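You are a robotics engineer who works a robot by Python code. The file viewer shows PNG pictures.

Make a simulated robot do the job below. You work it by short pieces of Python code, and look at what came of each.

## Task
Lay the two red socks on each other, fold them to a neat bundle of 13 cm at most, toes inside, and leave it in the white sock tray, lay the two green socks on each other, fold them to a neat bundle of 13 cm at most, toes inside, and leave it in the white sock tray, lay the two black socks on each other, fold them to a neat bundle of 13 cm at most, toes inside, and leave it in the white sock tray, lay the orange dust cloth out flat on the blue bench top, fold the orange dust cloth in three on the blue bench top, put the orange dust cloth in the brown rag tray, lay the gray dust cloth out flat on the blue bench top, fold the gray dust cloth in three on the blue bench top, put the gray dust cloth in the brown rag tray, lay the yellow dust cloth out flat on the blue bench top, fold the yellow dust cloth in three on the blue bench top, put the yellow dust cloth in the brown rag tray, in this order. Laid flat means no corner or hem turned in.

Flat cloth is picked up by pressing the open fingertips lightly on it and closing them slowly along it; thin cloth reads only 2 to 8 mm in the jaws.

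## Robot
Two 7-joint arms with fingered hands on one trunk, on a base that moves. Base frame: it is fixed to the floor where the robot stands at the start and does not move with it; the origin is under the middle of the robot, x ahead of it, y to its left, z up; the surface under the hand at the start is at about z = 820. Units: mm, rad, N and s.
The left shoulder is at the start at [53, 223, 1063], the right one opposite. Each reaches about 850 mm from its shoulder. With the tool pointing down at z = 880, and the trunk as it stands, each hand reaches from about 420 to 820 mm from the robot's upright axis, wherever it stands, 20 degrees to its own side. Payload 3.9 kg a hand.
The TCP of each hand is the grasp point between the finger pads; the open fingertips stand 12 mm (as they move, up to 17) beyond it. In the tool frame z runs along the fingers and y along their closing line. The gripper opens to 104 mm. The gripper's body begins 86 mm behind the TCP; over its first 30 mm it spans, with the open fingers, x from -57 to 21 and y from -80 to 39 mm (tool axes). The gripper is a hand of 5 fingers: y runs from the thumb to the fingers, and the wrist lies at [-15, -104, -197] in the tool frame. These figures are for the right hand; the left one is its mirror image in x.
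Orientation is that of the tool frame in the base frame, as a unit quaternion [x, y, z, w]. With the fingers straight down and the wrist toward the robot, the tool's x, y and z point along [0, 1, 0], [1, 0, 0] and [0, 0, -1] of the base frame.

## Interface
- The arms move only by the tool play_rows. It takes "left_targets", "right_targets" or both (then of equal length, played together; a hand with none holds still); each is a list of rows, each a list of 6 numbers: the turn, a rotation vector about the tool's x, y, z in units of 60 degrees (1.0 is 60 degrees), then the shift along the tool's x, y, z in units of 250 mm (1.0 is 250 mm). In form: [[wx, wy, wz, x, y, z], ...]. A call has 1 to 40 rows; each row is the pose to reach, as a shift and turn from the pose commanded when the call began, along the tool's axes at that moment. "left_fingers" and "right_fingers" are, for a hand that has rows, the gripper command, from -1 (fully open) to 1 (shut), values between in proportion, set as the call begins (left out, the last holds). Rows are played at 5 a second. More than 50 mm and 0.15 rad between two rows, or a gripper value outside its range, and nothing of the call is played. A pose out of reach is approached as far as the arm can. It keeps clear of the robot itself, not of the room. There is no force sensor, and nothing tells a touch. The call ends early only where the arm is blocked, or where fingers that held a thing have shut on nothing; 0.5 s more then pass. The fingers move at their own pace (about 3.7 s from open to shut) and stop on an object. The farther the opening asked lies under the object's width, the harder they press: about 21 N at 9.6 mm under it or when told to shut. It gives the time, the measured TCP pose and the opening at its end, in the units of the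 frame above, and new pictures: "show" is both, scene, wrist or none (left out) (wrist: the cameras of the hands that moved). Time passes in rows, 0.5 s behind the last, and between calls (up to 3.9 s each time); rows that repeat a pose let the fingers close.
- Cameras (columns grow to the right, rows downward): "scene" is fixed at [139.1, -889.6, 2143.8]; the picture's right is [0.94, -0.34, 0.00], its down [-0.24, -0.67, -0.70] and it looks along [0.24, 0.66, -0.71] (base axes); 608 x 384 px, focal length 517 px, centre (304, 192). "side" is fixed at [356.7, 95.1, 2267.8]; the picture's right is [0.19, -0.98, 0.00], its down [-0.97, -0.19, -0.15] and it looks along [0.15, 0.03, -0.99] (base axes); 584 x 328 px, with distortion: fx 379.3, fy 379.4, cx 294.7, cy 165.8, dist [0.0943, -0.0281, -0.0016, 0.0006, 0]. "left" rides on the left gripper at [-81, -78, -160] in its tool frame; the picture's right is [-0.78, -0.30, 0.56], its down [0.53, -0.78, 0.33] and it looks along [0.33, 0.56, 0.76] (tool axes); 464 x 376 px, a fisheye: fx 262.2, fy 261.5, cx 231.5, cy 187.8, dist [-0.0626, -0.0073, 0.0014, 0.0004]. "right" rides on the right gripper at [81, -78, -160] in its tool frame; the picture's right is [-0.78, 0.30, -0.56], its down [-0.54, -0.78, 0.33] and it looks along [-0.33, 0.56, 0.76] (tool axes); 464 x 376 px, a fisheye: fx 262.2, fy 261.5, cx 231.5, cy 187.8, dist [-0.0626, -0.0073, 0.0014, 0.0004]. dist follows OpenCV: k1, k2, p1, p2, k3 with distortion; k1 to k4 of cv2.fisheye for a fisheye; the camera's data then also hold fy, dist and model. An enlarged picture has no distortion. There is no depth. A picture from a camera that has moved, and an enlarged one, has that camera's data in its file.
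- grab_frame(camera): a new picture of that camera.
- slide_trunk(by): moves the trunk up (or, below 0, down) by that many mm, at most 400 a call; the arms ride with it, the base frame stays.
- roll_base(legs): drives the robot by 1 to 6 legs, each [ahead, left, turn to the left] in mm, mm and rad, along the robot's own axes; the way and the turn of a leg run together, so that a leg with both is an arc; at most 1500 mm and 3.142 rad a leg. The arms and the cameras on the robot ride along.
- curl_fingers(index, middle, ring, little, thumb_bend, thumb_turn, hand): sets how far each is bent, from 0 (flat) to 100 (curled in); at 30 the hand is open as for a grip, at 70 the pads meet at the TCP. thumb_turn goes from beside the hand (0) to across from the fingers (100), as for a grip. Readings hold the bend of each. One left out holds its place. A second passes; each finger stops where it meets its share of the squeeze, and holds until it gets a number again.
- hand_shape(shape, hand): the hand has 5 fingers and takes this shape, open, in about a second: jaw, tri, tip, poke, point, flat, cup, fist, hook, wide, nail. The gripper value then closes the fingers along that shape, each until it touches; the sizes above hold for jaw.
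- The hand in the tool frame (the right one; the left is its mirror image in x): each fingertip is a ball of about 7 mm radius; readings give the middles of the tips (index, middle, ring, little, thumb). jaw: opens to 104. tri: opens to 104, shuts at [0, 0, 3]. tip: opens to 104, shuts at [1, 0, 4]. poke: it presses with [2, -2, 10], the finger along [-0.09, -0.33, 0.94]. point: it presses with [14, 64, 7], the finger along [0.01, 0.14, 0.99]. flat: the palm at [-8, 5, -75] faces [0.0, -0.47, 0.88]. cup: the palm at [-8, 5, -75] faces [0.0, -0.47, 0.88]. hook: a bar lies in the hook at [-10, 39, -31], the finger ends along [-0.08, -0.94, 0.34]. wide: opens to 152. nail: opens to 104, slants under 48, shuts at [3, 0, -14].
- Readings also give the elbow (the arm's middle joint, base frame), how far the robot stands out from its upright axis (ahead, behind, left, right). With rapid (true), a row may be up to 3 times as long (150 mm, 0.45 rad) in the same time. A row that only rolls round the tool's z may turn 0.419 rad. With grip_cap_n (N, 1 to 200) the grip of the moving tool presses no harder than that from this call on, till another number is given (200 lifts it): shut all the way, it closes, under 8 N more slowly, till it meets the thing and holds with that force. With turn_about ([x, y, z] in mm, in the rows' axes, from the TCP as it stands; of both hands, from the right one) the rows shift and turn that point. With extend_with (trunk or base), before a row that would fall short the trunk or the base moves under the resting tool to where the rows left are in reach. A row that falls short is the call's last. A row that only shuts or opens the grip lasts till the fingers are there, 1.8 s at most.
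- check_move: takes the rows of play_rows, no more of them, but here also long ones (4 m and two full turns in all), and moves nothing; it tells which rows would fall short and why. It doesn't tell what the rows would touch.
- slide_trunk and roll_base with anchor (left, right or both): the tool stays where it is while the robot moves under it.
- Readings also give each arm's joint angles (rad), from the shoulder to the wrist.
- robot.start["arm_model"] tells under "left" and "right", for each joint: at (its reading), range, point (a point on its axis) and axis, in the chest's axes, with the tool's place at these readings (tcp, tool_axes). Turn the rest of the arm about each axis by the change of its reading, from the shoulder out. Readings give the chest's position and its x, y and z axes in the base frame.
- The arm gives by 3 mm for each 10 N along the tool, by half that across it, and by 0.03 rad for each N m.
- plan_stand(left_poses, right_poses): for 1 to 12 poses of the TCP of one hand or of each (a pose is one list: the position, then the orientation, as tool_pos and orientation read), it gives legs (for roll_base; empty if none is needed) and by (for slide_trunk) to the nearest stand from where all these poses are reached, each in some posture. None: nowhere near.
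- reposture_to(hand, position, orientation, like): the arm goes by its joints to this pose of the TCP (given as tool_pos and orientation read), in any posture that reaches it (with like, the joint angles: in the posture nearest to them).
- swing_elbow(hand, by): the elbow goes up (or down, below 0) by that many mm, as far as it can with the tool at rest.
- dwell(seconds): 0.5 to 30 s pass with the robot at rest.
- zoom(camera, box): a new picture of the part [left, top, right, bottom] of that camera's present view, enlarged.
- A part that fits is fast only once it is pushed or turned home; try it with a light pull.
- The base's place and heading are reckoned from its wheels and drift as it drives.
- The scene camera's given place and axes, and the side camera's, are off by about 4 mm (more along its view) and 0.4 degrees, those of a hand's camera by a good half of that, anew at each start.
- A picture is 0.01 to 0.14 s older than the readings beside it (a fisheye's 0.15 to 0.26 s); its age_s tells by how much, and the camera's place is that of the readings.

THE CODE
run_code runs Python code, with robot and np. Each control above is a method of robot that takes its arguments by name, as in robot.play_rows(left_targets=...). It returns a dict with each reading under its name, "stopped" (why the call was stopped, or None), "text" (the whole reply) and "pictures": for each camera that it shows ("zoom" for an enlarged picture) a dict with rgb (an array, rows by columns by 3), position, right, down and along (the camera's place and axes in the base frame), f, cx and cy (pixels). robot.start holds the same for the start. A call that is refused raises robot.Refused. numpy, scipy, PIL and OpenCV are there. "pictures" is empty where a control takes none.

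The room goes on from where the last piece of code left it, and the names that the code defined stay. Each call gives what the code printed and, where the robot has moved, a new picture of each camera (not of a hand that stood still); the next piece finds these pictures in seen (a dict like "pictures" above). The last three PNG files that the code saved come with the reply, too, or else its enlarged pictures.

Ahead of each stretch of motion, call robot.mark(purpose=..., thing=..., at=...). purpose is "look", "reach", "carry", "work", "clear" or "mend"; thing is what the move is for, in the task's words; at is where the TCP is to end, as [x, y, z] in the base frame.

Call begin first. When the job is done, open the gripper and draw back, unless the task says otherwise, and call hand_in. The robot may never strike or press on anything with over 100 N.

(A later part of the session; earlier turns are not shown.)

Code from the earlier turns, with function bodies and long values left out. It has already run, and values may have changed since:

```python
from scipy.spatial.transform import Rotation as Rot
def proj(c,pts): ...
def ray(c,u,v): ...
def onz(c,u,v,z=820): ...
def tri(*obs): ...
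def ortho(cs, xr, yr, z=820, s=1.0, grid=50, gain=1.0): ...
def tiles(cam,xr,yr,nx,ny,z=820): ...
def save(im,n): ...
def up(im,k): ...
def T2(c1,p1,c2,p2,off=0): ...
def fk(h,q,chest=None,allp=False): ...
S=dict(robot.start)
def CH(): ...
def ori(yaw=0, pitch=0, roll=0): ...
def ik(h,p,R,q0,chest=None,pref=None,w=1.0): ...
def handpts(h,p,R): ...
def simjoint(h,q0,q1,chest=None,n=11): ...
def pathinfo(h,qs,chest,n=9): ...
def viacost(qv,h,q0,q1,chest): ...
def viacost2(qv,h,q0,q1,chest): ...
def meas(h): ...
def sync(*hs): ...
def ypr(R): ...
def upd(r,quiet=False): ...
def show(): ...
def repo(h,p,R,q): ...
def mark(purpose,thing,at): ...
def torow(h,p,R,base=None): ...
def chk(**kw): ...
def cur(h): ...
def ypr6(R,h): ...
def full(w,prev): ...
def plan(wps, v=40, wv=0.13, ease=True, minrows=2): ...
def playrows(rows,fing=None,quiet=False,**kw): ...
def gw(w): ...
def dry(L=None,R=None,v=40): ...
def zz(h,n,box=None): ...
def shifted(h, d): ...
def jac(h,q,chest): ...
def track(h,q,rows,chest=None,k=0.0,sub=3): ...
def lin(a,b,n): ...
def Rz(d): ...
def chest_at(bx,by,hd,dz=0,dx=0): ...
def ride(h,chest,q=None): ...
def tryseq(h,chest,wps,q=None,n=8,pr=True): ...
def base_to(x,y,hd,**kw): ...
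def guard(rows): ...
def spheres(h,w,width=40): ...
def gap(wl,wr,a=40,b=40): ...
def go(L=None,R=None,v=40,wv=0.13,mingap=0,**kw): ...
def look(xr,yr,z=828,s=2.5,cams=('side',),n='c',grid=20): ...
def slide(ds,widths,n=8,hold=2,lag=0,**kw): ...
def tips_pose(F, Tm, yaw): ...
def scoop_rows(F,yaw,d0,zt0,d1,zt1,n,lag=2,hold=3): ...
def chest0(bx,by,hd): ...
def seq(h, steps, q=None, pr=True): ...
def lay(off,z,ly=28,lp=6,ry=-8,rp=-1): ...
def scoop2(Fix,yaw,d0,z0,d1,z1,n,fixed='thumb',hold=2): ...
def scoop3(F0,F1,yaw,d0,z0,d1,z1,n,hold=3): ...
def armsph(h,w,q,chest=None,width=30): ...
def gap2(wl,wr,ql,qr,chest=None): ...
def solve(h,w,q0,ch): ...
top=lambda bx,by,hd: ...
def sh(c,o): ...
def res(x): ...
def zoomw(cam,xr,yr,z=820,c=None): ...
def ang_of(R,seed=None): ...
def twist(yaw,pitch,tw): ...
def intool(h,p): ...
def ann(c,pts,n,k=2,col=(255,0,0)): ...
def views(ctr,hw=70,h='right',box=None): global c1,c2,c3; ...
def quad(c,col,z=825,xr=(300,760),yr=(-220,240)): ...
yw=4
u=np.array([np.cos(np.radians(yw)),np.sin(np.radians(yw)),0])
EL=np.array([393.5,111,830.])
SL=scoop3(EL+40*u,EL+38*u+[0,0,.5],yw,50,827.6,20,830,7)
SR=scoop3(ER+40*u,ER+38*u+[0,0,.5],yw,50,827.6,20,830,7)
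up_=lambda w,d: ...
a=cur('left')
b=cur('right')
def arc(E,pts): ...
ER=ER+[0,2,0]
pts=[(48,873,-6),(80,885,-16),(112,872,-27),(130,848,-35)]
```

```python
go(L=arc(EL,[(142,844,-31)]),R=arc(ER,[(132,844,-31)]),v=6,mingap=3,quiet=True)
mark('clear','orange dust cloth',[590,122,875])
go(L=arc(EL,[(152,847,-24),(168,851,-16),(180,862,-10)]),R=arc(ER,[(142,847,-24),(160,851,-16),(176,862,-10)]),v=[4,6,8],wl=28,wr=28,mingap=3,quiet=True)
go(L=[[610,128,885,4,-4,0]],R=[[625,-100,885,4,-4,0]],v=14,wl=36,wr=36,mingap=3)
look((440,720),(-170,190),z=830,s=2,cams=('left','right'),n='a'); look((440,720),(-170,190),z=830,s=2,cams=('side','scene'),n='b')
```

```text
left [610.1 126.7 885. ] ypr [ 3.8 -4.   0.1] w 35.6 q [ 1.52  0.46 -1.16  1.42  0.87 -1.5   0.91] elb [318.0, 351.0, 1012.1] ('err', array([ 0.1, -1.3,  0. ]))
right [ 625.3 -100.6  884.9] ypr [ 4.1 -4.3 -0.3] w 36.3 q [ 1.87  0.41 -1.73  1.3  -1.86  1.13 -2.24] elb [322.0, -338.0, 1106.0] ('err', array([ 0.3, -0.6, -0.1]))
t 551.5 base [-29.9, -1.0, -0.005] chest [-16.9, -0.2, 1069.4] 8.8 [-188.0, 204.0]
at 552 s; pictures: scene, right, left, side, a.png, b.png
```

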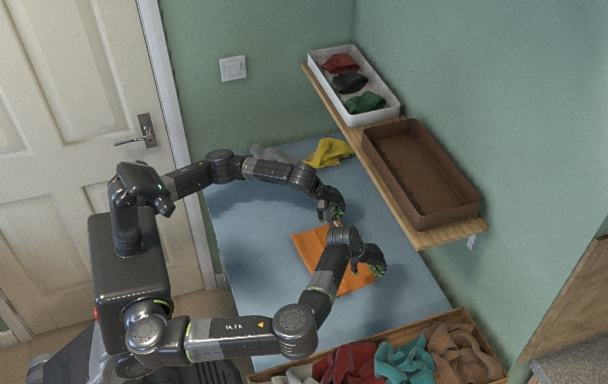

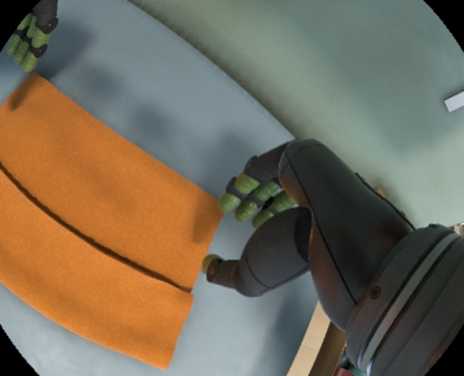

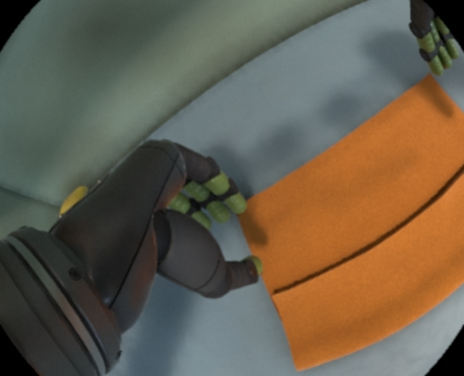

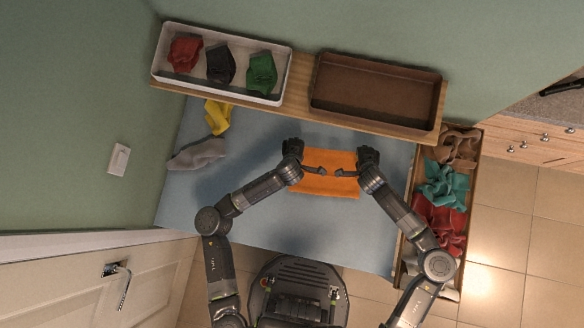

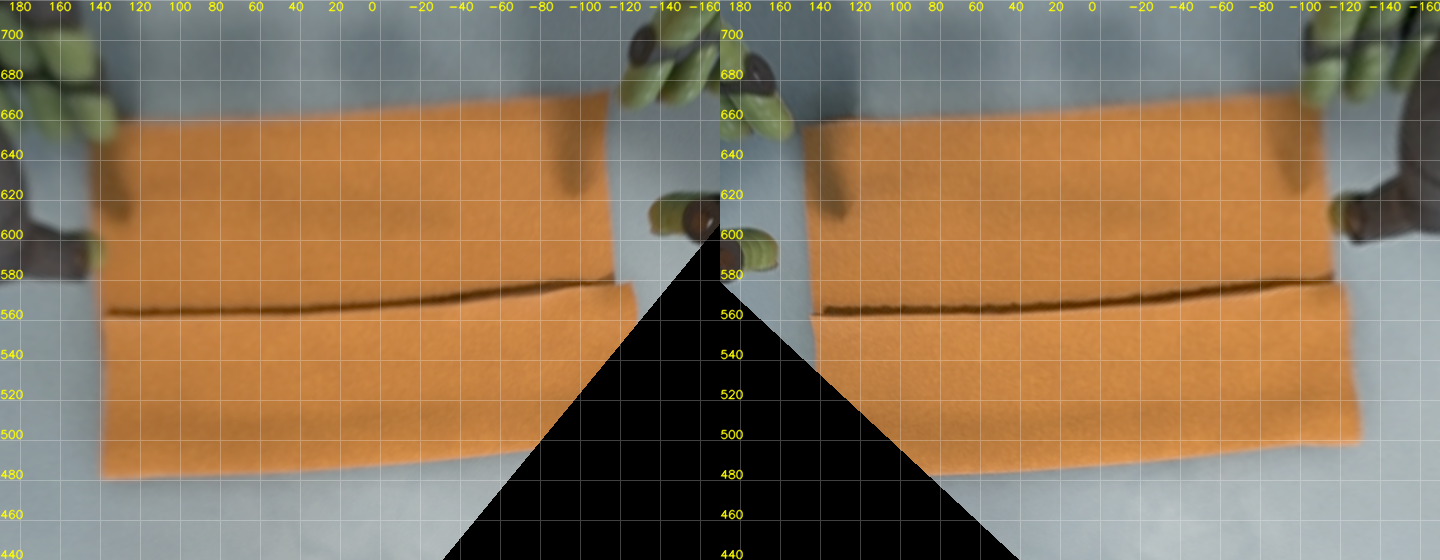

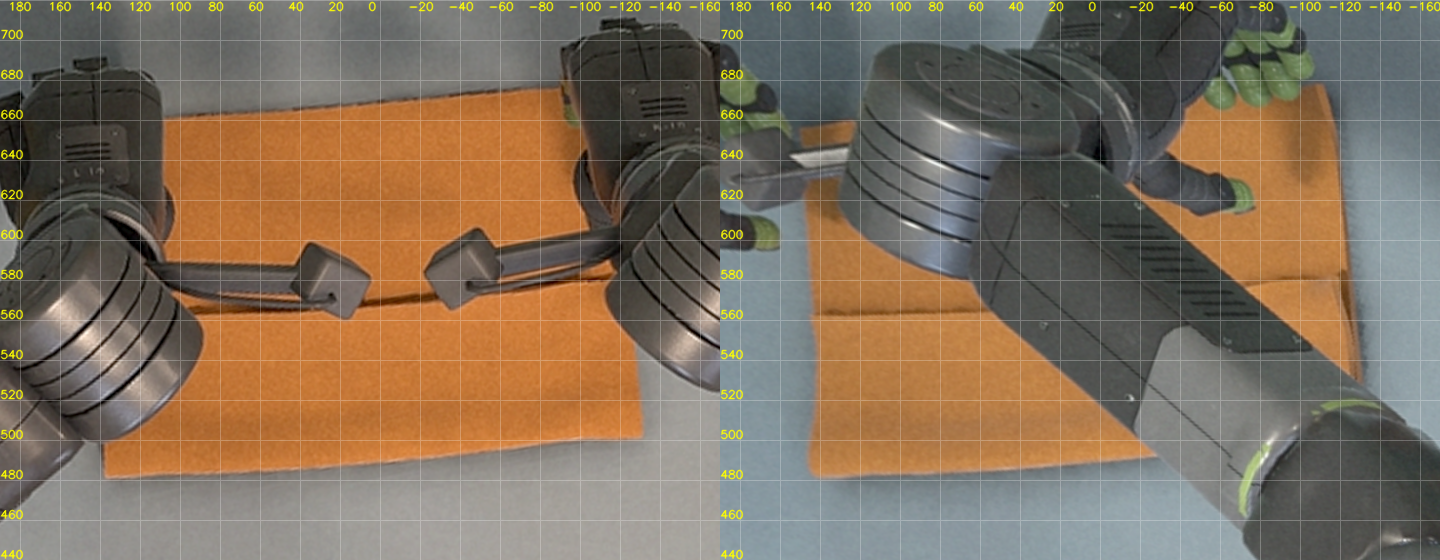

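```python
FL=np.array([659,129,830.]); FR=np.array([675,-93,830.])
SL=scoop2(FL-42*u,yw,53,827.8,20,830,7,hold=3); SR=scoop2(FR-42*u,yw,53,827.8,20,830,7,hold=3)
print(SL[[0,7]].round(1),SR[[0,7]].round(1),gap(SL[0],SR[0]))
mark('reach','orange dust cloth',SL[0,:3].round().tolist())
go(L=[up_(SL[0],22),SL[0]],R=[up_(SR[0],22),SR[0]],v=[14,7],wl=39,wr=39,hold=1,mingap=3)
def tips():
    for h in ('left','right'):
        Rr=Rot.from_quat(S[h+'_orientation']).as_matrix(); print(h,(np.array(S[h+'_tool_pos'])+np.array(S[h+'_fingertips'])@Rr.T).round(1).tolist())
tips(); zz('left','a'); zz('right','b')
```

```text
[[643.7 127.9 832.4   4.   -2.4   0. ]
 [627.1 126.8 833.5   4.    0.    0. ]] [[659.7 -94.1 832.4   4.   -2.4   0. ]
 [643.1 -95.2 833.5   4.    0.    0. ]] 8.577185746961007
left [644.  126.5 833.3] ypr [ 3.8 -2.4 -0.2] w 39.3 q [ 1.46  0.41 -1.21  1.26  0.81 -1.33  0.87] elb [320.0, 334.0, 993.0] ('err', array([ 0.3, -1.4,  0.9]))
right [659.8 -94.2 833.7] ypr [ 4.1 -2.4  0.2] w 39.6 q [ 1.76  0.33 -1.75  1.12 -1.91  1.   -2.28] elb [333.0, -312.0, 1075.0] ('err', array([ 0.1, -0.1,  1.3]))
t 553.5 base [-29.9, -1.0, -0.005] chest [-17.7, -0.1, 1070.7] 8.7 [-188.0, 204.0]
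left [[670.4, 121.8, 827.6], [670.2, 139.1, 828.8], [668.7, 156.5, 831.3], [670.4, 171.2, 844.1], [615.9, 124.1, 831.6]]
right [[685.4, -86.3, 829.0], [686.9, -103.7, 828.5], [688.5, -119.7, 832.2], [692.5, -134.8, 843.7], [632.1, -96.0, 831.6]]
at 554 s; pictures: scene, right, left, side, a.png, b.png
```

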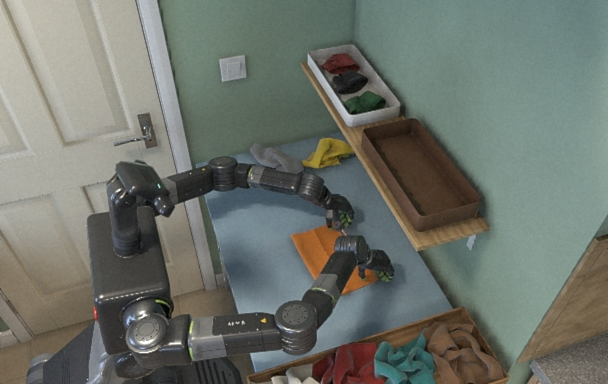

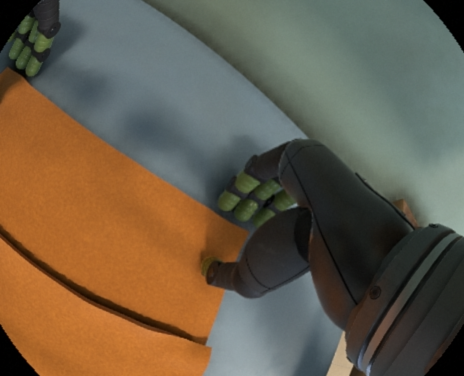

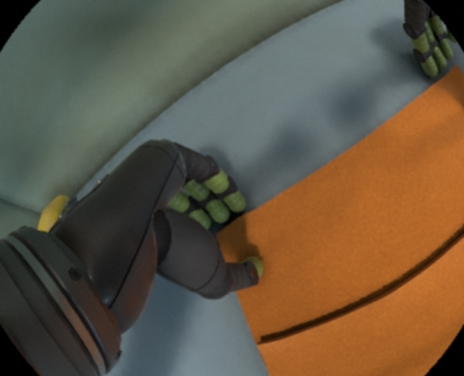

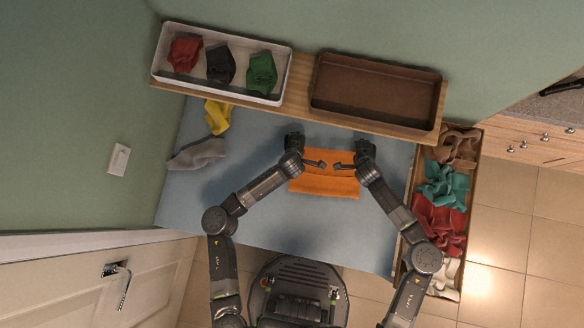

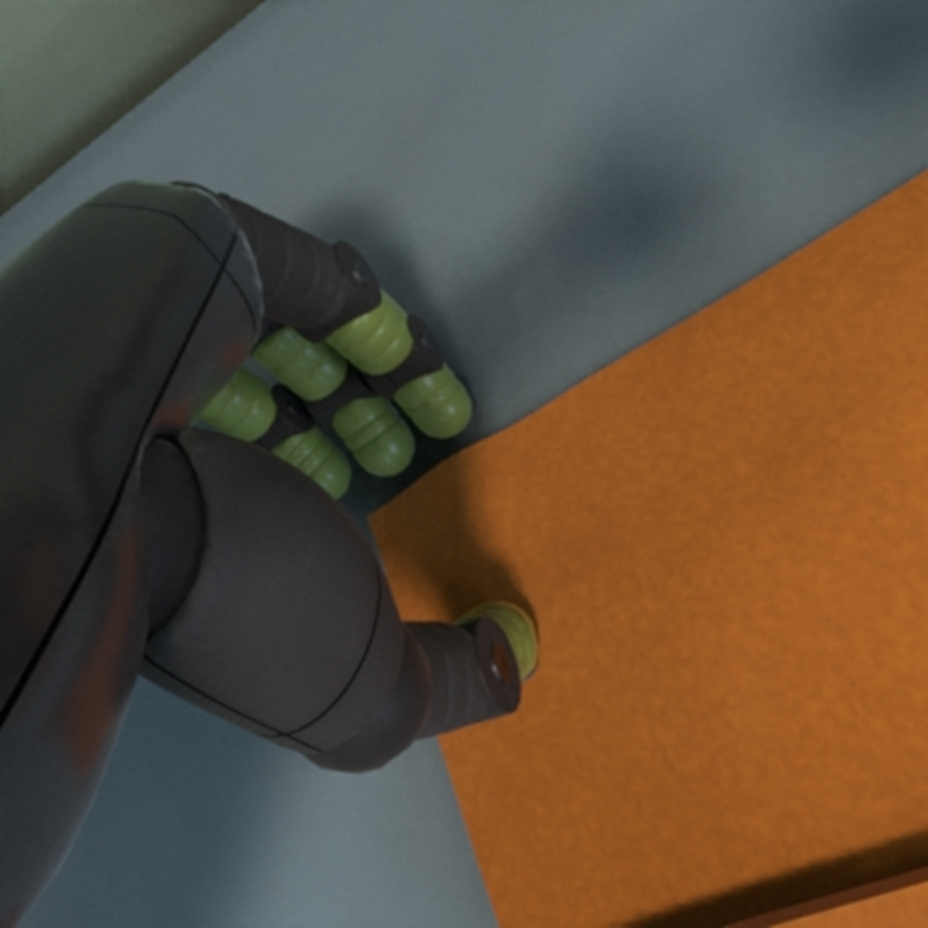

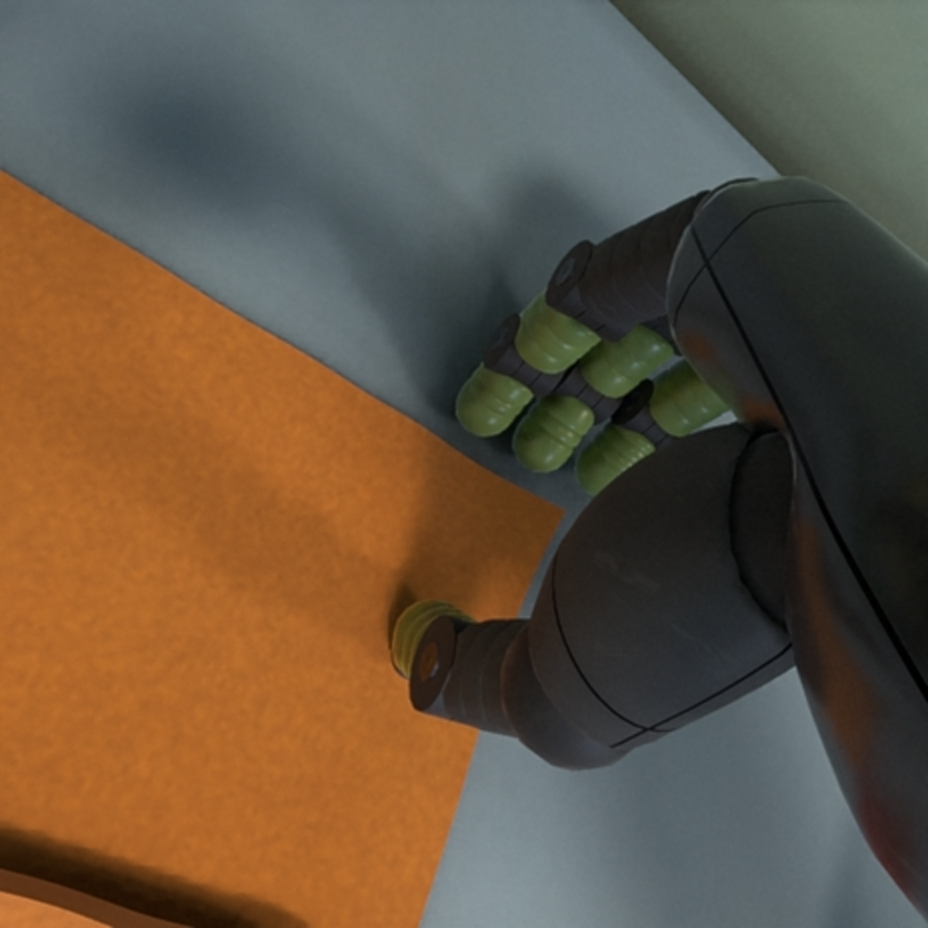

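```python
playrows({'left':SL[1:],'right':SR[1:]},{'left':1,'right':1})
print(S['left_fingertips'],S['right_fingertips'])
mark('work','orange dust cloth',[530,120,850])
a=cur('left'); b=cur('right')
go(L=[[*(a[:3]-2*u+[0,0,20]),4,2,0]],R=[[*(b[:3]-2*u+[0,0,20]),4,2,0]],v=8,mingap=3)
print(S['left_fingertips'],S['right_fingertips'])
zz('left','a'); zz('right','b')
```

```text
left [626.6 124.6 835.4] ypr [ 4.  -0.2 -0.3] w 0.0 q [ 1.43  0.46 -1.21  1.4   0.76 -1.36  0.95] elb [313.0, 349.0, 987.0] ('err', array([-0.5, -2.2,  1.9]))
right [642.5 -94.9 835.9] ypr [4.1 0.1 0.4] w 0.0 q [ 1.78  0.39 -1.77  1.27 -2.    0.99 -2.15] elb [327.0, -332.0, 1079.0] ('err', array([-0.6,  0.3,  2.4]))
t 556.0 base [-29.9, -1.0, -0.005] chest [-18.6, -0.2, 1070.8] 8.6 [-188.0, 204.0]
[[-2.8, 7.4, 4.9], [10.8, 5.4, 5.0], [28.1, -0.9, -0.2], [42.5, 1.9, -11.9], [0.4, -9.5, 4.2]] [[5.4, 3.3, 3.9], [-12.4, 5.8, 5.3], [-27.0, 0.1, 0.3], [-43.1, 1.3, -12.0], [0.1, -9.6, 3.6]]
left [624.9 125.4 854.1] ypr [ 3.9  1.9 -0.2] w 0.0 q [ 1.45  0.48 -1.2   1.45  0.74 -1.38  0.97] elb [311.0, 355.0, 992.0] ('err', array([-0.2, -1.2,  0.6]))
right [640.9 -95.7 853.8] ypr [4.1 2.  0. ] w 0.0 q [ 1.81  0.42 -1.77  1.33 -2.03  1.01 -2.12] elb [324.0, -340.0, 1088.0] ('err', array([-0.2, -0.3,  0.3]))
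t 557.6 base [-29.9, -1.0, -0.005] chest [-17.5, -0.2, 1070.6] 8.7 [-188.0, 204.0]
[[-5.3, 6.9, 5.7], [10.8, 5.4, 5.0], [28.1, -0.9, -0.2], [42.5, 1.9, -11.9], [0.7, -9.1, 3.4]] [[5.4, 3.3, 3.9], [-11.7, 4.4, 4.5], [-27.0, 0.1, 0.3], [-43.1, 1.3, -12.0], [0.1, -9.6, 3.6]]
at 558 s; pictures: scene, right, left, side, a.png, b.png
```

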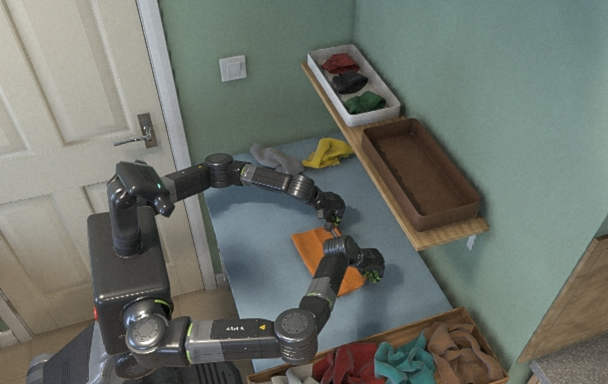

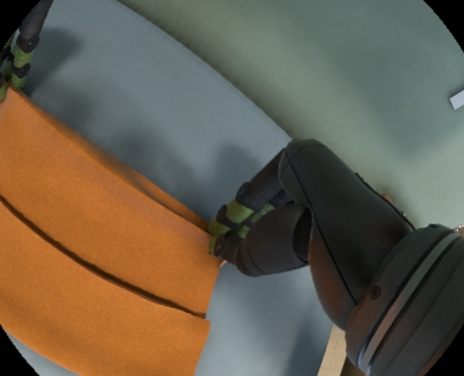

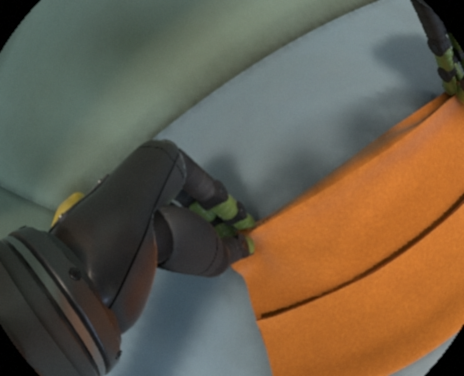

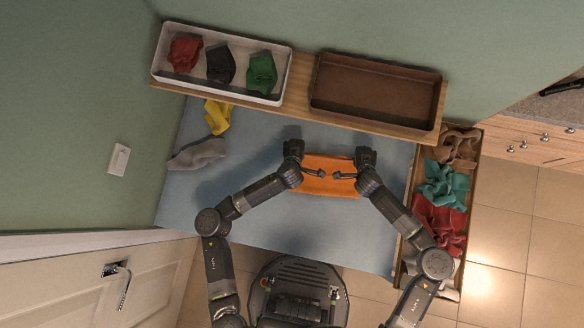

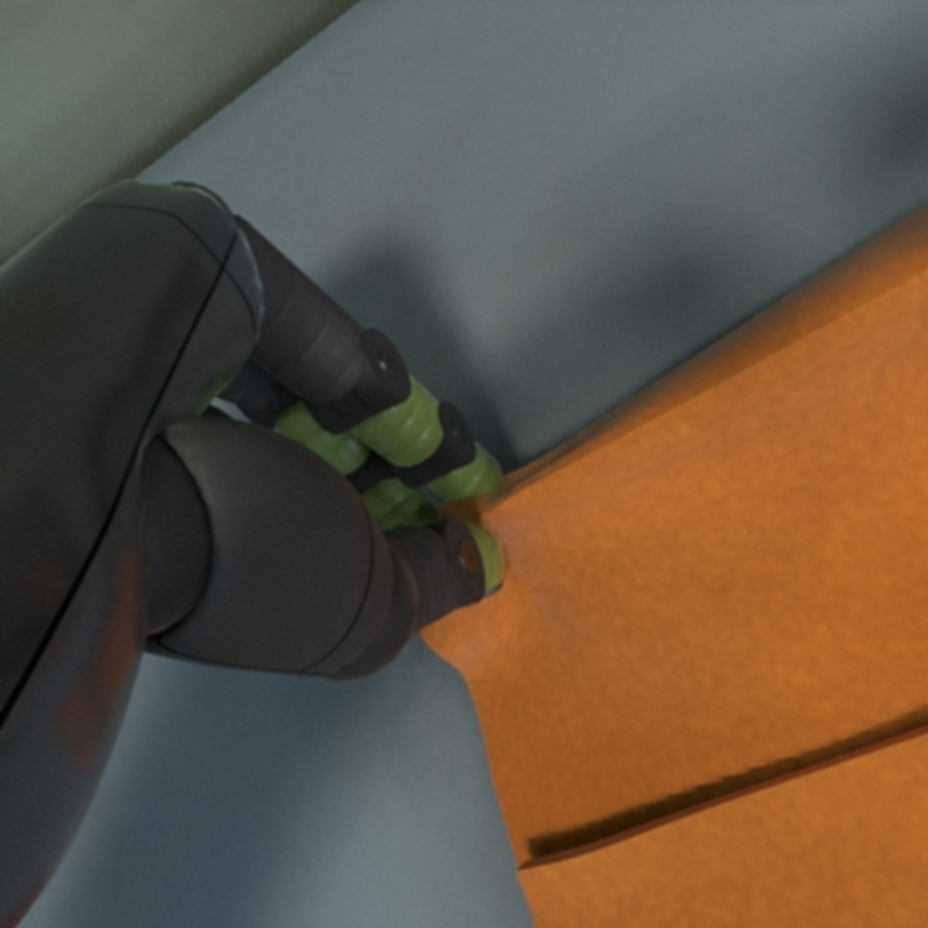

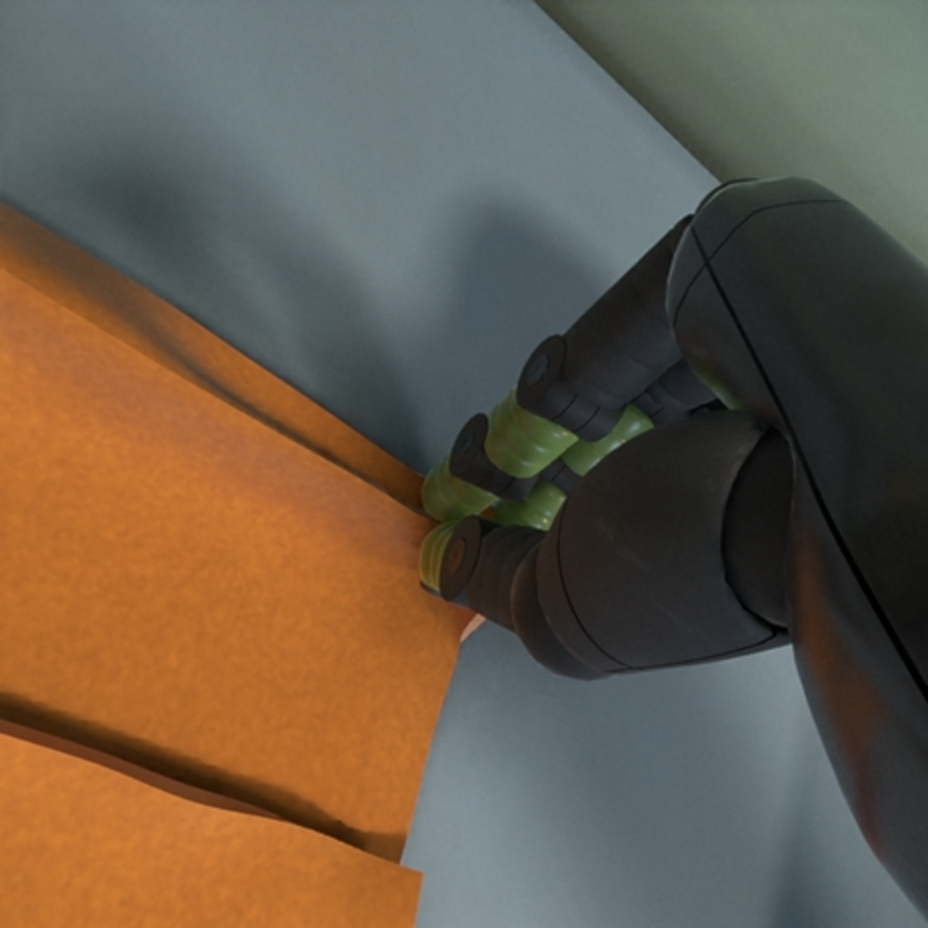

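```python
pts=[(-52,875,8),(-84,888,17),(-116,877,27),(-137,853,33)]
go(L=arc(FL,pts),R=arc(FR,pts),v=12,mingap=3)
look((440,680),(-170,190),z=835,s=2,cams=('side','scene'),n='a'); look((440,680),(-170,190),z=835,s=2,cams=('left','right'),n='b')
```

```text
GUARD [('right', 'ik err', 17)] ('right', 'ik err', 17) 1
Traceback (most recent call last):
  File "code187", line 2, in <module>
    go(L=arc(FL,pts),R=arc(FR,pts),v=12,mingap=3)
    ~~^^^^^^^^^^^^^^^^^^^^^^^^^^^^^^^^^^^^^^^^^^^
  File "code39", line 9, in go
    return _go(L=L,R=R,v=v,wv=wv,**kw)
  File "code28", line 24, in go
    if not force: raise RuntimeError('guard')
                  ^^^^^^^^^^^^^^^^^^^^^^^^^^^
RuntimeError: guard
at 558 s; pictures: none, as the robot has not moved
```

```python
for pe in (33,25,20,15,10):
    pts=[(-52,875,pe*.25),(-84,888,pe*.5),(-116,877,pe*.8),(-137,853,pe)]
    print(pe); tryseq('right',CH(),arc(FR,pts)[1:])
tryseq('left',CH(),arc(FL,[(-52,875,8),(-84,888,17),(-116,877,27),(-137,853,33)]))
```

```text
33
  right [591. -99. 888.   4.  16.   0.] q [ 1.84  0.58 -1.79  1.78 -2.44  1.1  -1.72] elb [ 301. -392. 1095.] ymax -350.0 zmin 1089.0 wr [ 436. -125. 1047.] err 0
  right [ 559. -101.  877.    4.   26.    0.] q [ 1.77  0.65 -1.82  1.99 -2.78  1.2  -1.51] elb [ 291. -411. 1072.] ymax -395.0 zmin 1072.0 wr [ 379. -129. 1007.] err 0
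  right [ 538. -103.  853.    4.   33.    0.] q [ 2.24  0.26 -2.52  2.07 -2.86  1.19 -0.72] elb [ 304. -302. 1210.] ymax -302.0 zmin 1066.0 wr [ 345. -114.  975.] err 19
25
  right [591. -99. 888.   4.  12.   0.] q [ 1.86  0.57 -1.78  1.73 -2.32  1.09 -1.8 ] elb [ 303. -387. 1101.] ymax -348.0 zmin 1089.0 wr [ 448. -124. 1058.] err 0
  right [ 559. -101.  877.    4.   20.    0.] q [ 1.81  0.64 -1.81  1.94 -2.59  1.17 -1.6 ] elb [ 293. -407. 1085.] ymax -390.0 zmin 1085.0 wr [ 395. -128. 1027.] err 0
  right [ 538. -103.  853.    4.   25.    0.] q [ 1.73  0.67 -1.85  2.04 -2.82  1.24 -1.47] elb [ 288. -414. 1062.] ymax -408.0 zmin 1062.0 wr [ 362. -130.  988.] err 0
20
  right [591. -99. 888.   4.  10.   0.] q [ 1.87  0.56 -1.78  1.7  -2.25  1.09 -1.84] elb [ 305. -384. 1104.] ymax -348.0 zmin 1089.0 wr [ 455. -123. 1064.] err 0
  right [ 559. -101.  877.    4.   16.    0.] q [ 1.84  0.63 -1.8   1.9  -2.48  1.15 -1.66] elb [ 294. -403. 1092.] ymax -386.0 zmin 1092.0 wr [ 406. -127. 1038.] err 0
  right [ 538. -103.  853.    4.   20.    0.] q [ 1.77  0.66 -1.83  2.01 -2.67  1.21 -1.53] elb [ 290. -412. 1072.] ymax -405.0 zmin 1072.0 wr [ 374. -129. 1003.] err 0
15
  right [591. -99. 888.   4.   8.   0.] q [ 1.88  0.54 -1.77  1.66 -2.18  1.1  -1.89] elb [ 307. -380. 1106.] ymax -347.0 zmin 1090.0 wr [ 463. -123. 1070.] err 0
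  right [ 559. -101.  877.    4.   12.    0.] q [ 1.86  0.61 -1.79  1.86 -2.36  1.15 -1.72] elb [ 296. -399. 1097.] ymax -383.0 zmin 1097.0 wr [ 417. -126. 1048.] err 0
  right [ 538. -103.  853.    4.   15.    0.] q [ 1.8   0.64 -1.82  1.96 -2.53  1.18 -1.6 ] elb [ 292. -408. 1081.] ymax -401.0 zmin 1081.0 wr [ 388. -128. 1017.] err 0
10
  right [591. -99. 888.   4.   5.   0.] q [ 1.88  0.53 -1.76  1.62 -2.12  1.11 -1.94] elb [ 309. -376. 1108.] ymax -346.0 zmin 1090.0 wr [ 471. -122. 1075.] err 0
  right [ 559. -101.  877.    4.    8.    0.] q [ 1.87  0.6  -1.79  1.81 -2.25  1.14 -1.79] elb [ 299. -395. 1102.] ymax -379.0 zmin 1102.0 wr [ 430. -125. 1058.] err 0
  right [ 538. -103.  853.    4.   10.    0.] q [ 1.82  0.63 -1.81  1.91 -2.39  1.16 -1.68] elb [ 294. -404. 1088.] ymax -396.0 zmin 1088.0 wr [ 403. -127. 1029.] err 0
  left [607. 125. 875.   4.   8.   0.] q [ 1.44  0.54 -1.2   1.63  0.65 -1.41  1.07] elb [304. 373. 992.] ymax 373.0 zmin 992.0 wr [ 475.  131. 1056.] err 0
  left [575. 123. 888.   4.  17.   0.] q [ 1.4   0.62 -1.22  1.88  0.48 -1.46  1.21] elb [289. 395. 984.] ymax 395.0 zmin 984.0 wr [ 417.  127. 1046.] err 0
  left [543. 121. 877.   4.  27.   0.] q [ 1.31  0.68 -1.29  2.07  0.2  -1.49  1.36] elb [271. 410. 963.] ymax 410.0 zmin 963.0 wr [ 360.  123. 1005.] err 0
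  left [522. 119. 853.   4.  33.   0.] q [ 1.22  0.7  -1.37  2.15 -0.04 -1.51  1.45] elb [257. 415. 942.] ymax 415.0 zmin 942.0 wr [327. 121. 961.] err 0
at 558 s; pictures: none, as the robot has not moved
```

```python
pts=[(-52,875,6),(-84,888,11),(-116,877,16),(-137,853,20)]
go(L=arc(FL,pts),R=arc(FR,pts),v=12,mingap=3)
look((440,680),(-170,190),z=835,s=2,cams=('side','scene'),n='a'); look((440,680),(-170,190),z=835,s=2,cams=('left','right'),n='b')
```

```text
left [521.9 117.9 853.7] ypr [ 4. 20.  0.] w 0.0 q [ 1.3   0.67 -1.3   2.08  0.31 -1.53  1.35] elb [269.0, 409.0, 962.0] ('err', array([-0.4, -1.5,  0.7]))
right [ 538.5 -102.9  853. ] ypr [ 4.2 19.9  0.3] w 0.0 q [ 1.77  0.66 -1.84  2.01 -2.67  1.19 -1.53] elb [286.0, -412.0, 1076.0] ('err', array([ 0.2, -0.3,  0. ]))
t 560.6 base [-29.9, -1.0, -0.005] chest [-18.9, -0.4, 1071.5] 8.5 [-188.0, 204.0]
at 561 s; pictures: scene, right, left, side, a.png, b.png
```

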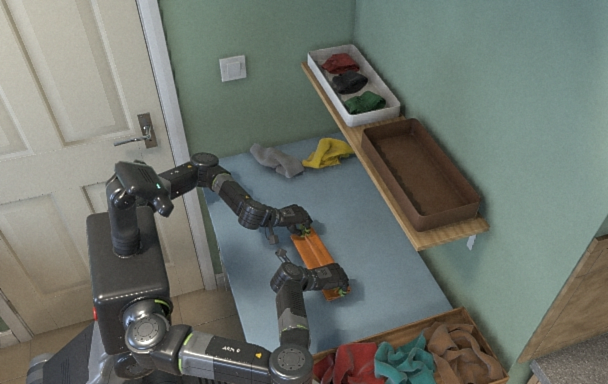

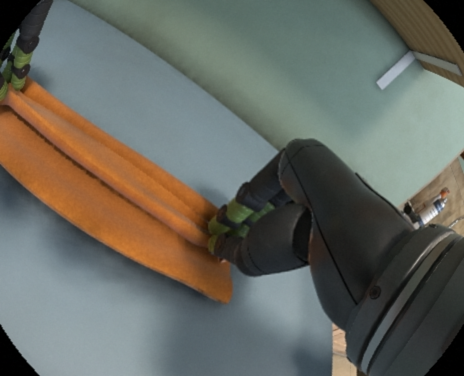

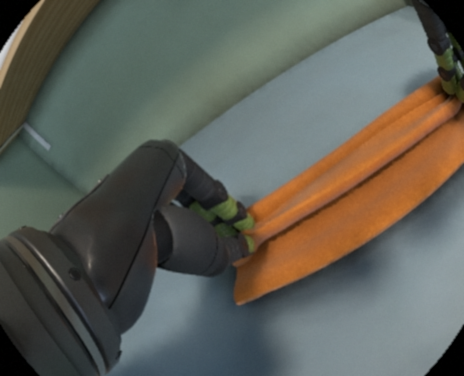

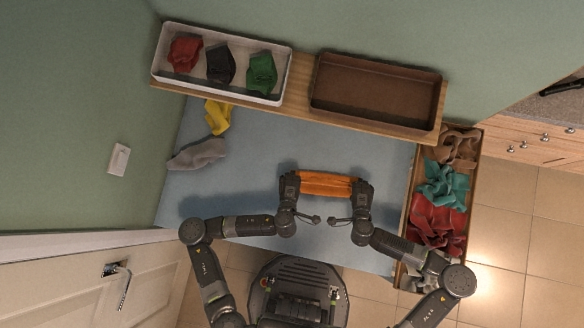

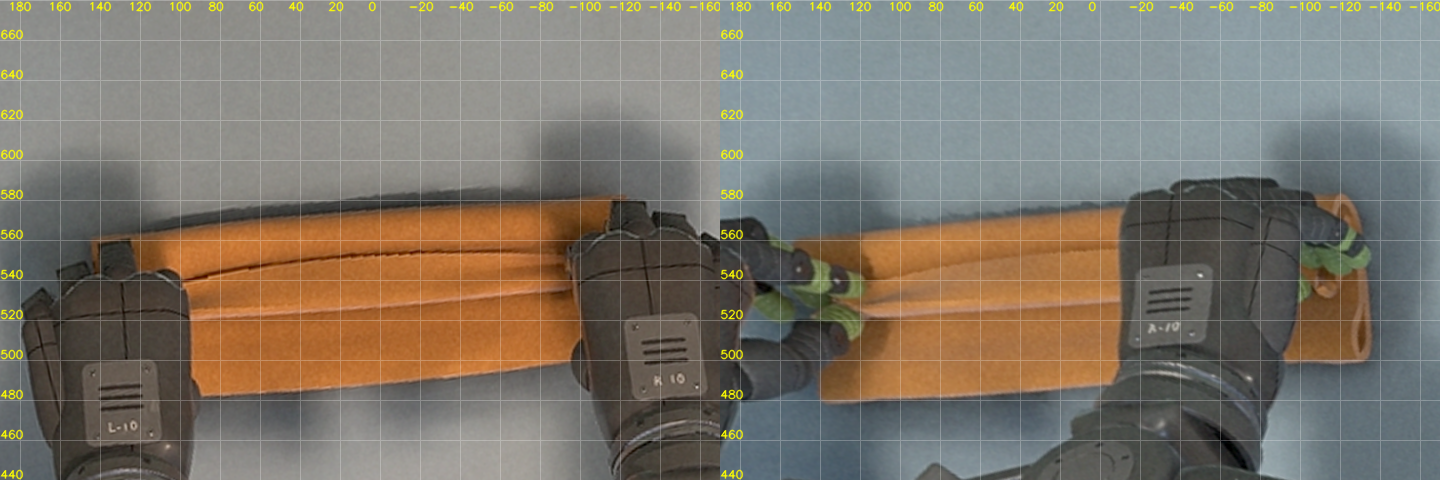

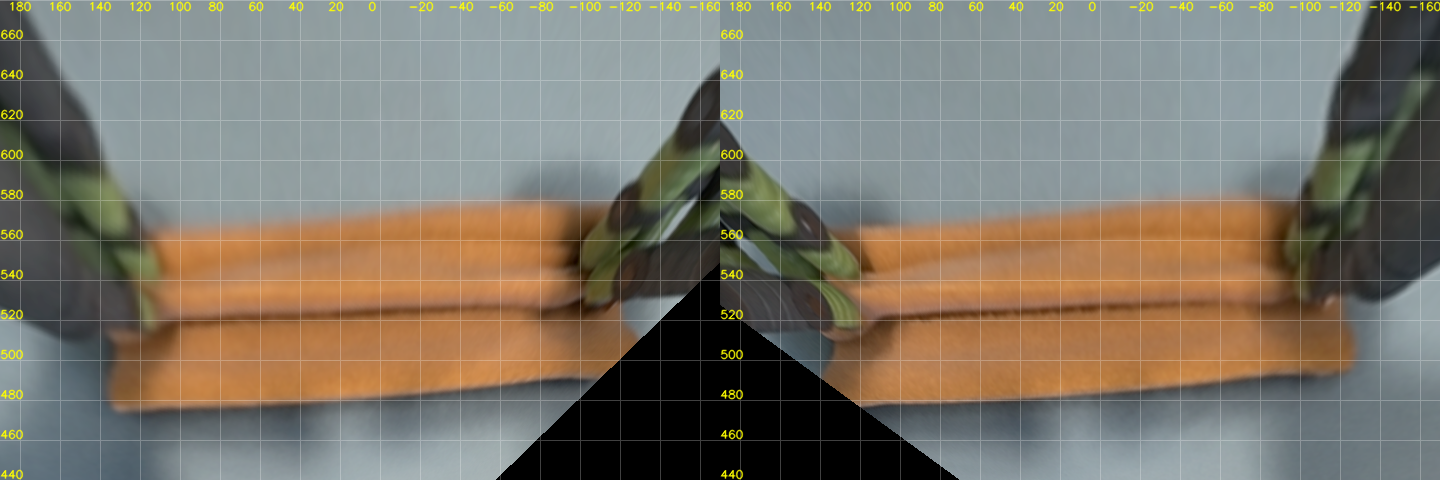

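```python
go(L=arc(FL,[(-126,849,20)]),R=arc(FR,[(-128,849,20)]),v=6,mingap=3,quiet=True)
mark('clear','orange dust cloth',[470,115,890])
go(L=arc(FL,[(-136,853,16),(-152,858,11),(-168,870,7),(-185,890,4)]),R=arc(FR,[(-138,853,16),(-154,858,11),(-170,870,7),(-187,890,4)]),v=[4,6,8,12],wl=32,wr=32,mingap=3)
look((440,680),(-170,190),z=835,s=2,cams=('side','scene'),n='a'); look((440,680),(-170,190),z=835,s=2,cams=('left','right'),n='b')
```

```text
left [473.9 114.3 890.1] ypr [ 3.9  4.  -0.1] w 32.7 q [ 1.41  0.64 -1.16  2.1   0.74 -1.74  1.29] elb [284.0, 402.0, 991.0] ('err', array([-0.6, -1.8,  0.1]))
right [ 488.1 -107.1  890.2] ypr [ 4.1  4.  -0.1] w 31.4 q [ 1.93  0.68 -1.76  2.04 -2.17  1.27 -1.73] elb [277.0, -417.0, 1117.0] ('err', array([-0.4, -1.1,  0.2]))
t 564.8 base [-29.9, -1.0, -0.005] chest [-18.5, -0.5, 1070.6] 8.6 [-188.0, 204.0]
at 565 s; pictures: scene, right, left, side, a.png, b.png
```

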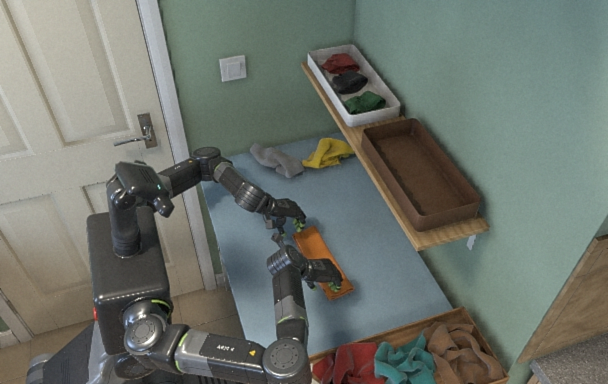

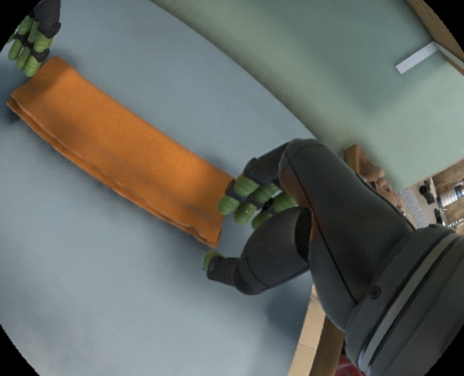

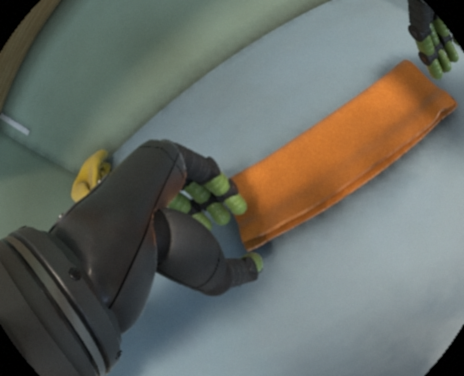

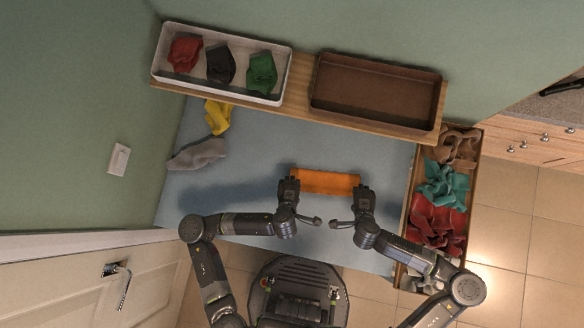

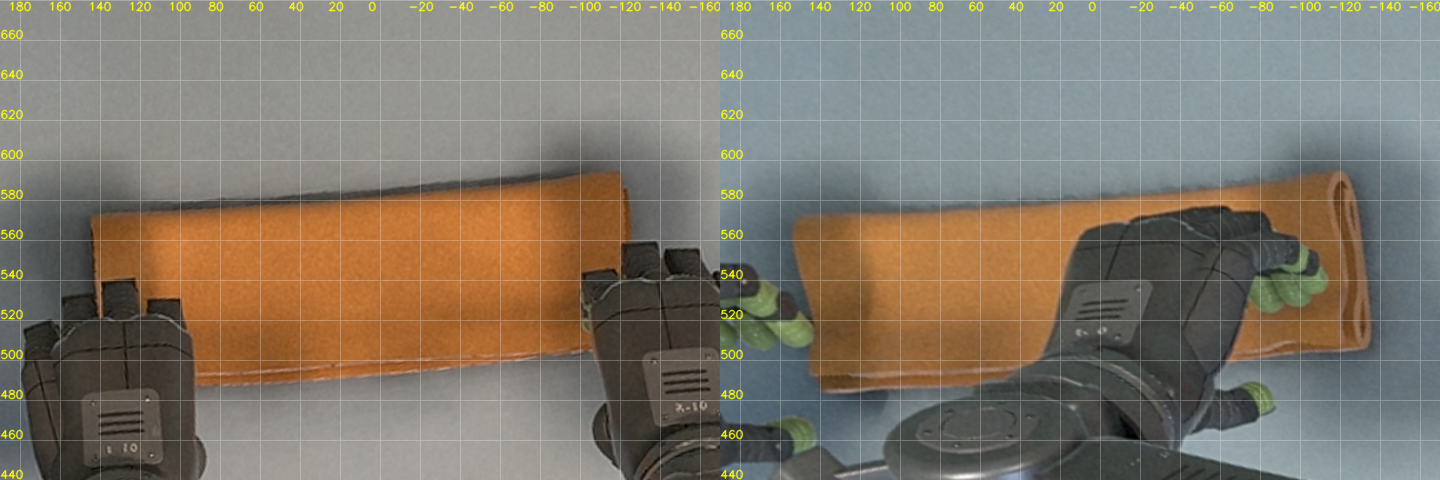

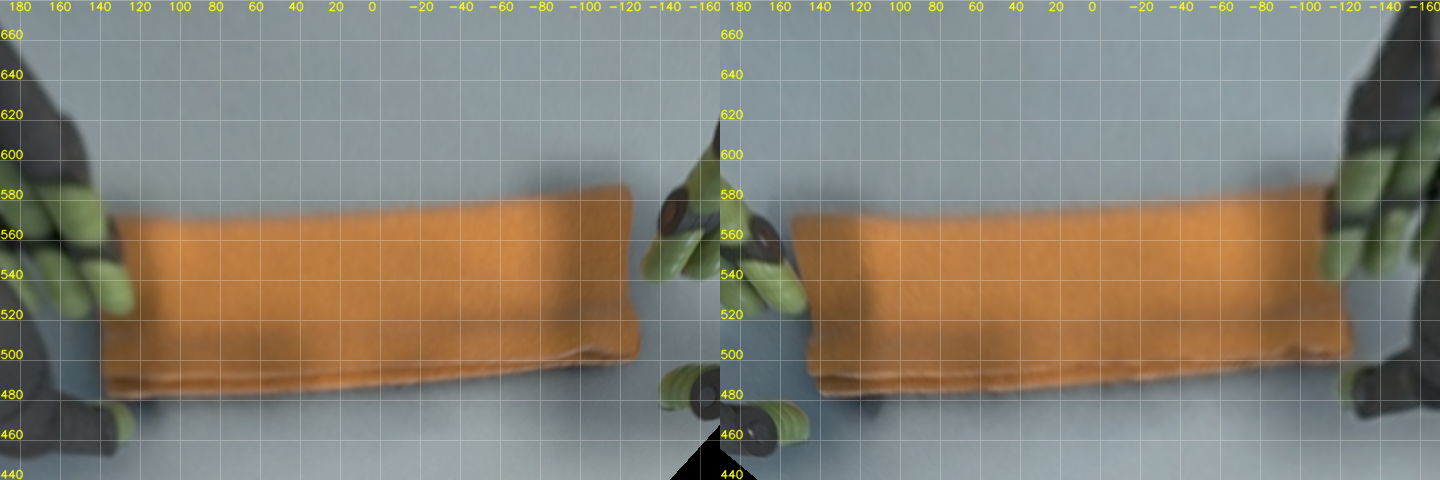

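```python
def trayseq(h,y0,y1,rl,start):
    c0=CH(); bx,by,_=S['robot x, y, heading']
    return seq(h,[(c0,[start,[500,y1+30,1145,0,10,rl]]),(top(bx,by,0),[],200),(top(36,-30,0),[[700,y1,1345,0,20,rl],[790,y1,1262,0,22,rl],[750,y1,1203,0,8,rl],[735,y1,1300,0,12,rl],[570,y1,1330,0,10,0]])])
trayseq('left',90,28,-9,[520,92,838,4,5,-9]); trayseq('right',-78,-142,9,[532,-78,838,4,5,9])
print(gap(np.array([520,92,838,4,5,-9.]),np.array([532,-78,838,4,5,9.])))
look((640,880),(-260,150),z=1241,s=2,cams=('side','scene'),n='a')
```

```text
left ride [473. 112. 892.   4.   4.  -0.]
  left [520.  92. 838.   4.   5.  -9.] q [ 1.28  0.63 -1.18  1.95  0.62 -1.45  1.31] elb [275. 398. 956.] ymax 401.0 zmin 956.0 wr [ 396.  127. 1021.] err 0
  left [ 500.   58. 1145.    0.   10.   -9.] q [ 1.88  0.4  -0.92  1.73  1.03 -1.86  1.14] elb [ 325.  332. 1125.] ymax 394.0 zmin 973.0 wr [ 363.  100. 1317.] err 0
left ride [ 500.   58. 1345.   -0.   10.   -9.]
left ride [ 566.   29. 1345.   -0.   10.   -9.]
  left [ 700.   28. 1345.    0.   20.   -9.] q [ 1.72  0.27 -1.06  1.18  0.81 -1.37  0.88] elb [ 365.  260. 1331.] ymax 298.0 zmin 1330.0 wr [ 534.   66. 1490.] err 0
  left [ 790.   28. 1262.    0.   22.   -9.] q [ 1.63  0.13 -1.11  0.79  0.74 -1.03  0.76] elb [ 376.  214. 1299.] ymax 257.0 zmin 1299.0 wr [ 619.   65. 1402.] err 0
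  left [ 750.   28. 1203.    0.    8.   -9.] q [ 1.57  0.15 -1.09  0.84  0.88 -1.2   0.7 ] elb [ 376.  224. 1281.] ymax 224.0 zmin 1281.0 wr [ 619.   71. 1379.] err 0
  left [ 735.   28. 1300.    0.   12.   -9.] q [ 1.71  0.16 -1.06  0.87  0.9  -1.3   0.7 ] elb [ 371.  225. 1328.] ymax 226.0 zmin 1287.0 wr [ 592.   70. 1467.] err 0
  left [ 570.   28. 1330.    0.   10.    0.] q [ 1.76  0.34 -1.06  1.58  0.97 -1.8   1.01] elb [ 357.  285. 1341.] ymax 285.0 zmin 1325.0 wr [ 433.   43. 1506.] err 0
right ride [ 487. -108.  891.    4.    4.    0.]
  right [532. -78. 838.   4.   5.   9.] q [ 1.77  0.63 -1.77  1.86 -2.29  1.05 -1.67] elb [ 294. -404. 1073.] ymax -404.0 zmin 1073.0 wr [ 414. -130. 1021.] err 0
  right [ 500. -112. 1145.    0.   10.    9.] q [ 2.29  0.66 -1.49  1.76 -1.73  1.44 -1.94] elb [ 245. -413. 1212.] ymax -410.0 zmin 1093.0 wr [ 363. -154. 1317.] err 0
right ride [ 500. -112. 1345.    0.   10.    9.]
right ride [ 566. -141. 1345.    0.   10.    9.]
  right [ 700. -142. 1345.    0.   20.    9.] q [ 2.02  0.45 -1.61  1.23 -1.92  1.09 -2.16] elb [ 324. -379. 1401.] ymax -379.0 zmin 1401.0 wr [ 534. -180. 1490.] err 0
  right [ 790. -142. 1262.    0.   22.    9.] q [ 1.82  0.28 -1.64  0.86 -1.96  0.84 -2.28] elb [ 360. -327. 1350.] ymax -327.0 zmin 1350.0 wr [ 619. -179. 1402.] err 0
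  right [ 750. -142. 1203.    0.    8.    9.] q [ 1.78  0.31 -1.62  0.91 -1.8   0.99 -2.39] elb [ 361. -337. 1336.] ymax -329.0 zmin 1336.0 wr [ 619. -185. 1379.] err 0
  right [ 735. -142. 1300.    0.   12.    9.] q [ 1.92  0.32 -1.59  0.93 -1.78  1.09 -2.38] elb [ 347. -340. 1380.] ymax -339.0 zmin 1342.0 wr [ 592. -184. 1467.] err 0
  right [ 570. -142. 1330.    0.   10.    0.] q [ 2.15  0.56 -1.61  1.64 -1.79  1.42 -2.05] elb [ 292. -413. 1427.] ymax -356.0 zmin 1386.0 wr [ 433. -157. 1506.] err 0
6.7825286345730404
at 565 s; pictures: a.png
```

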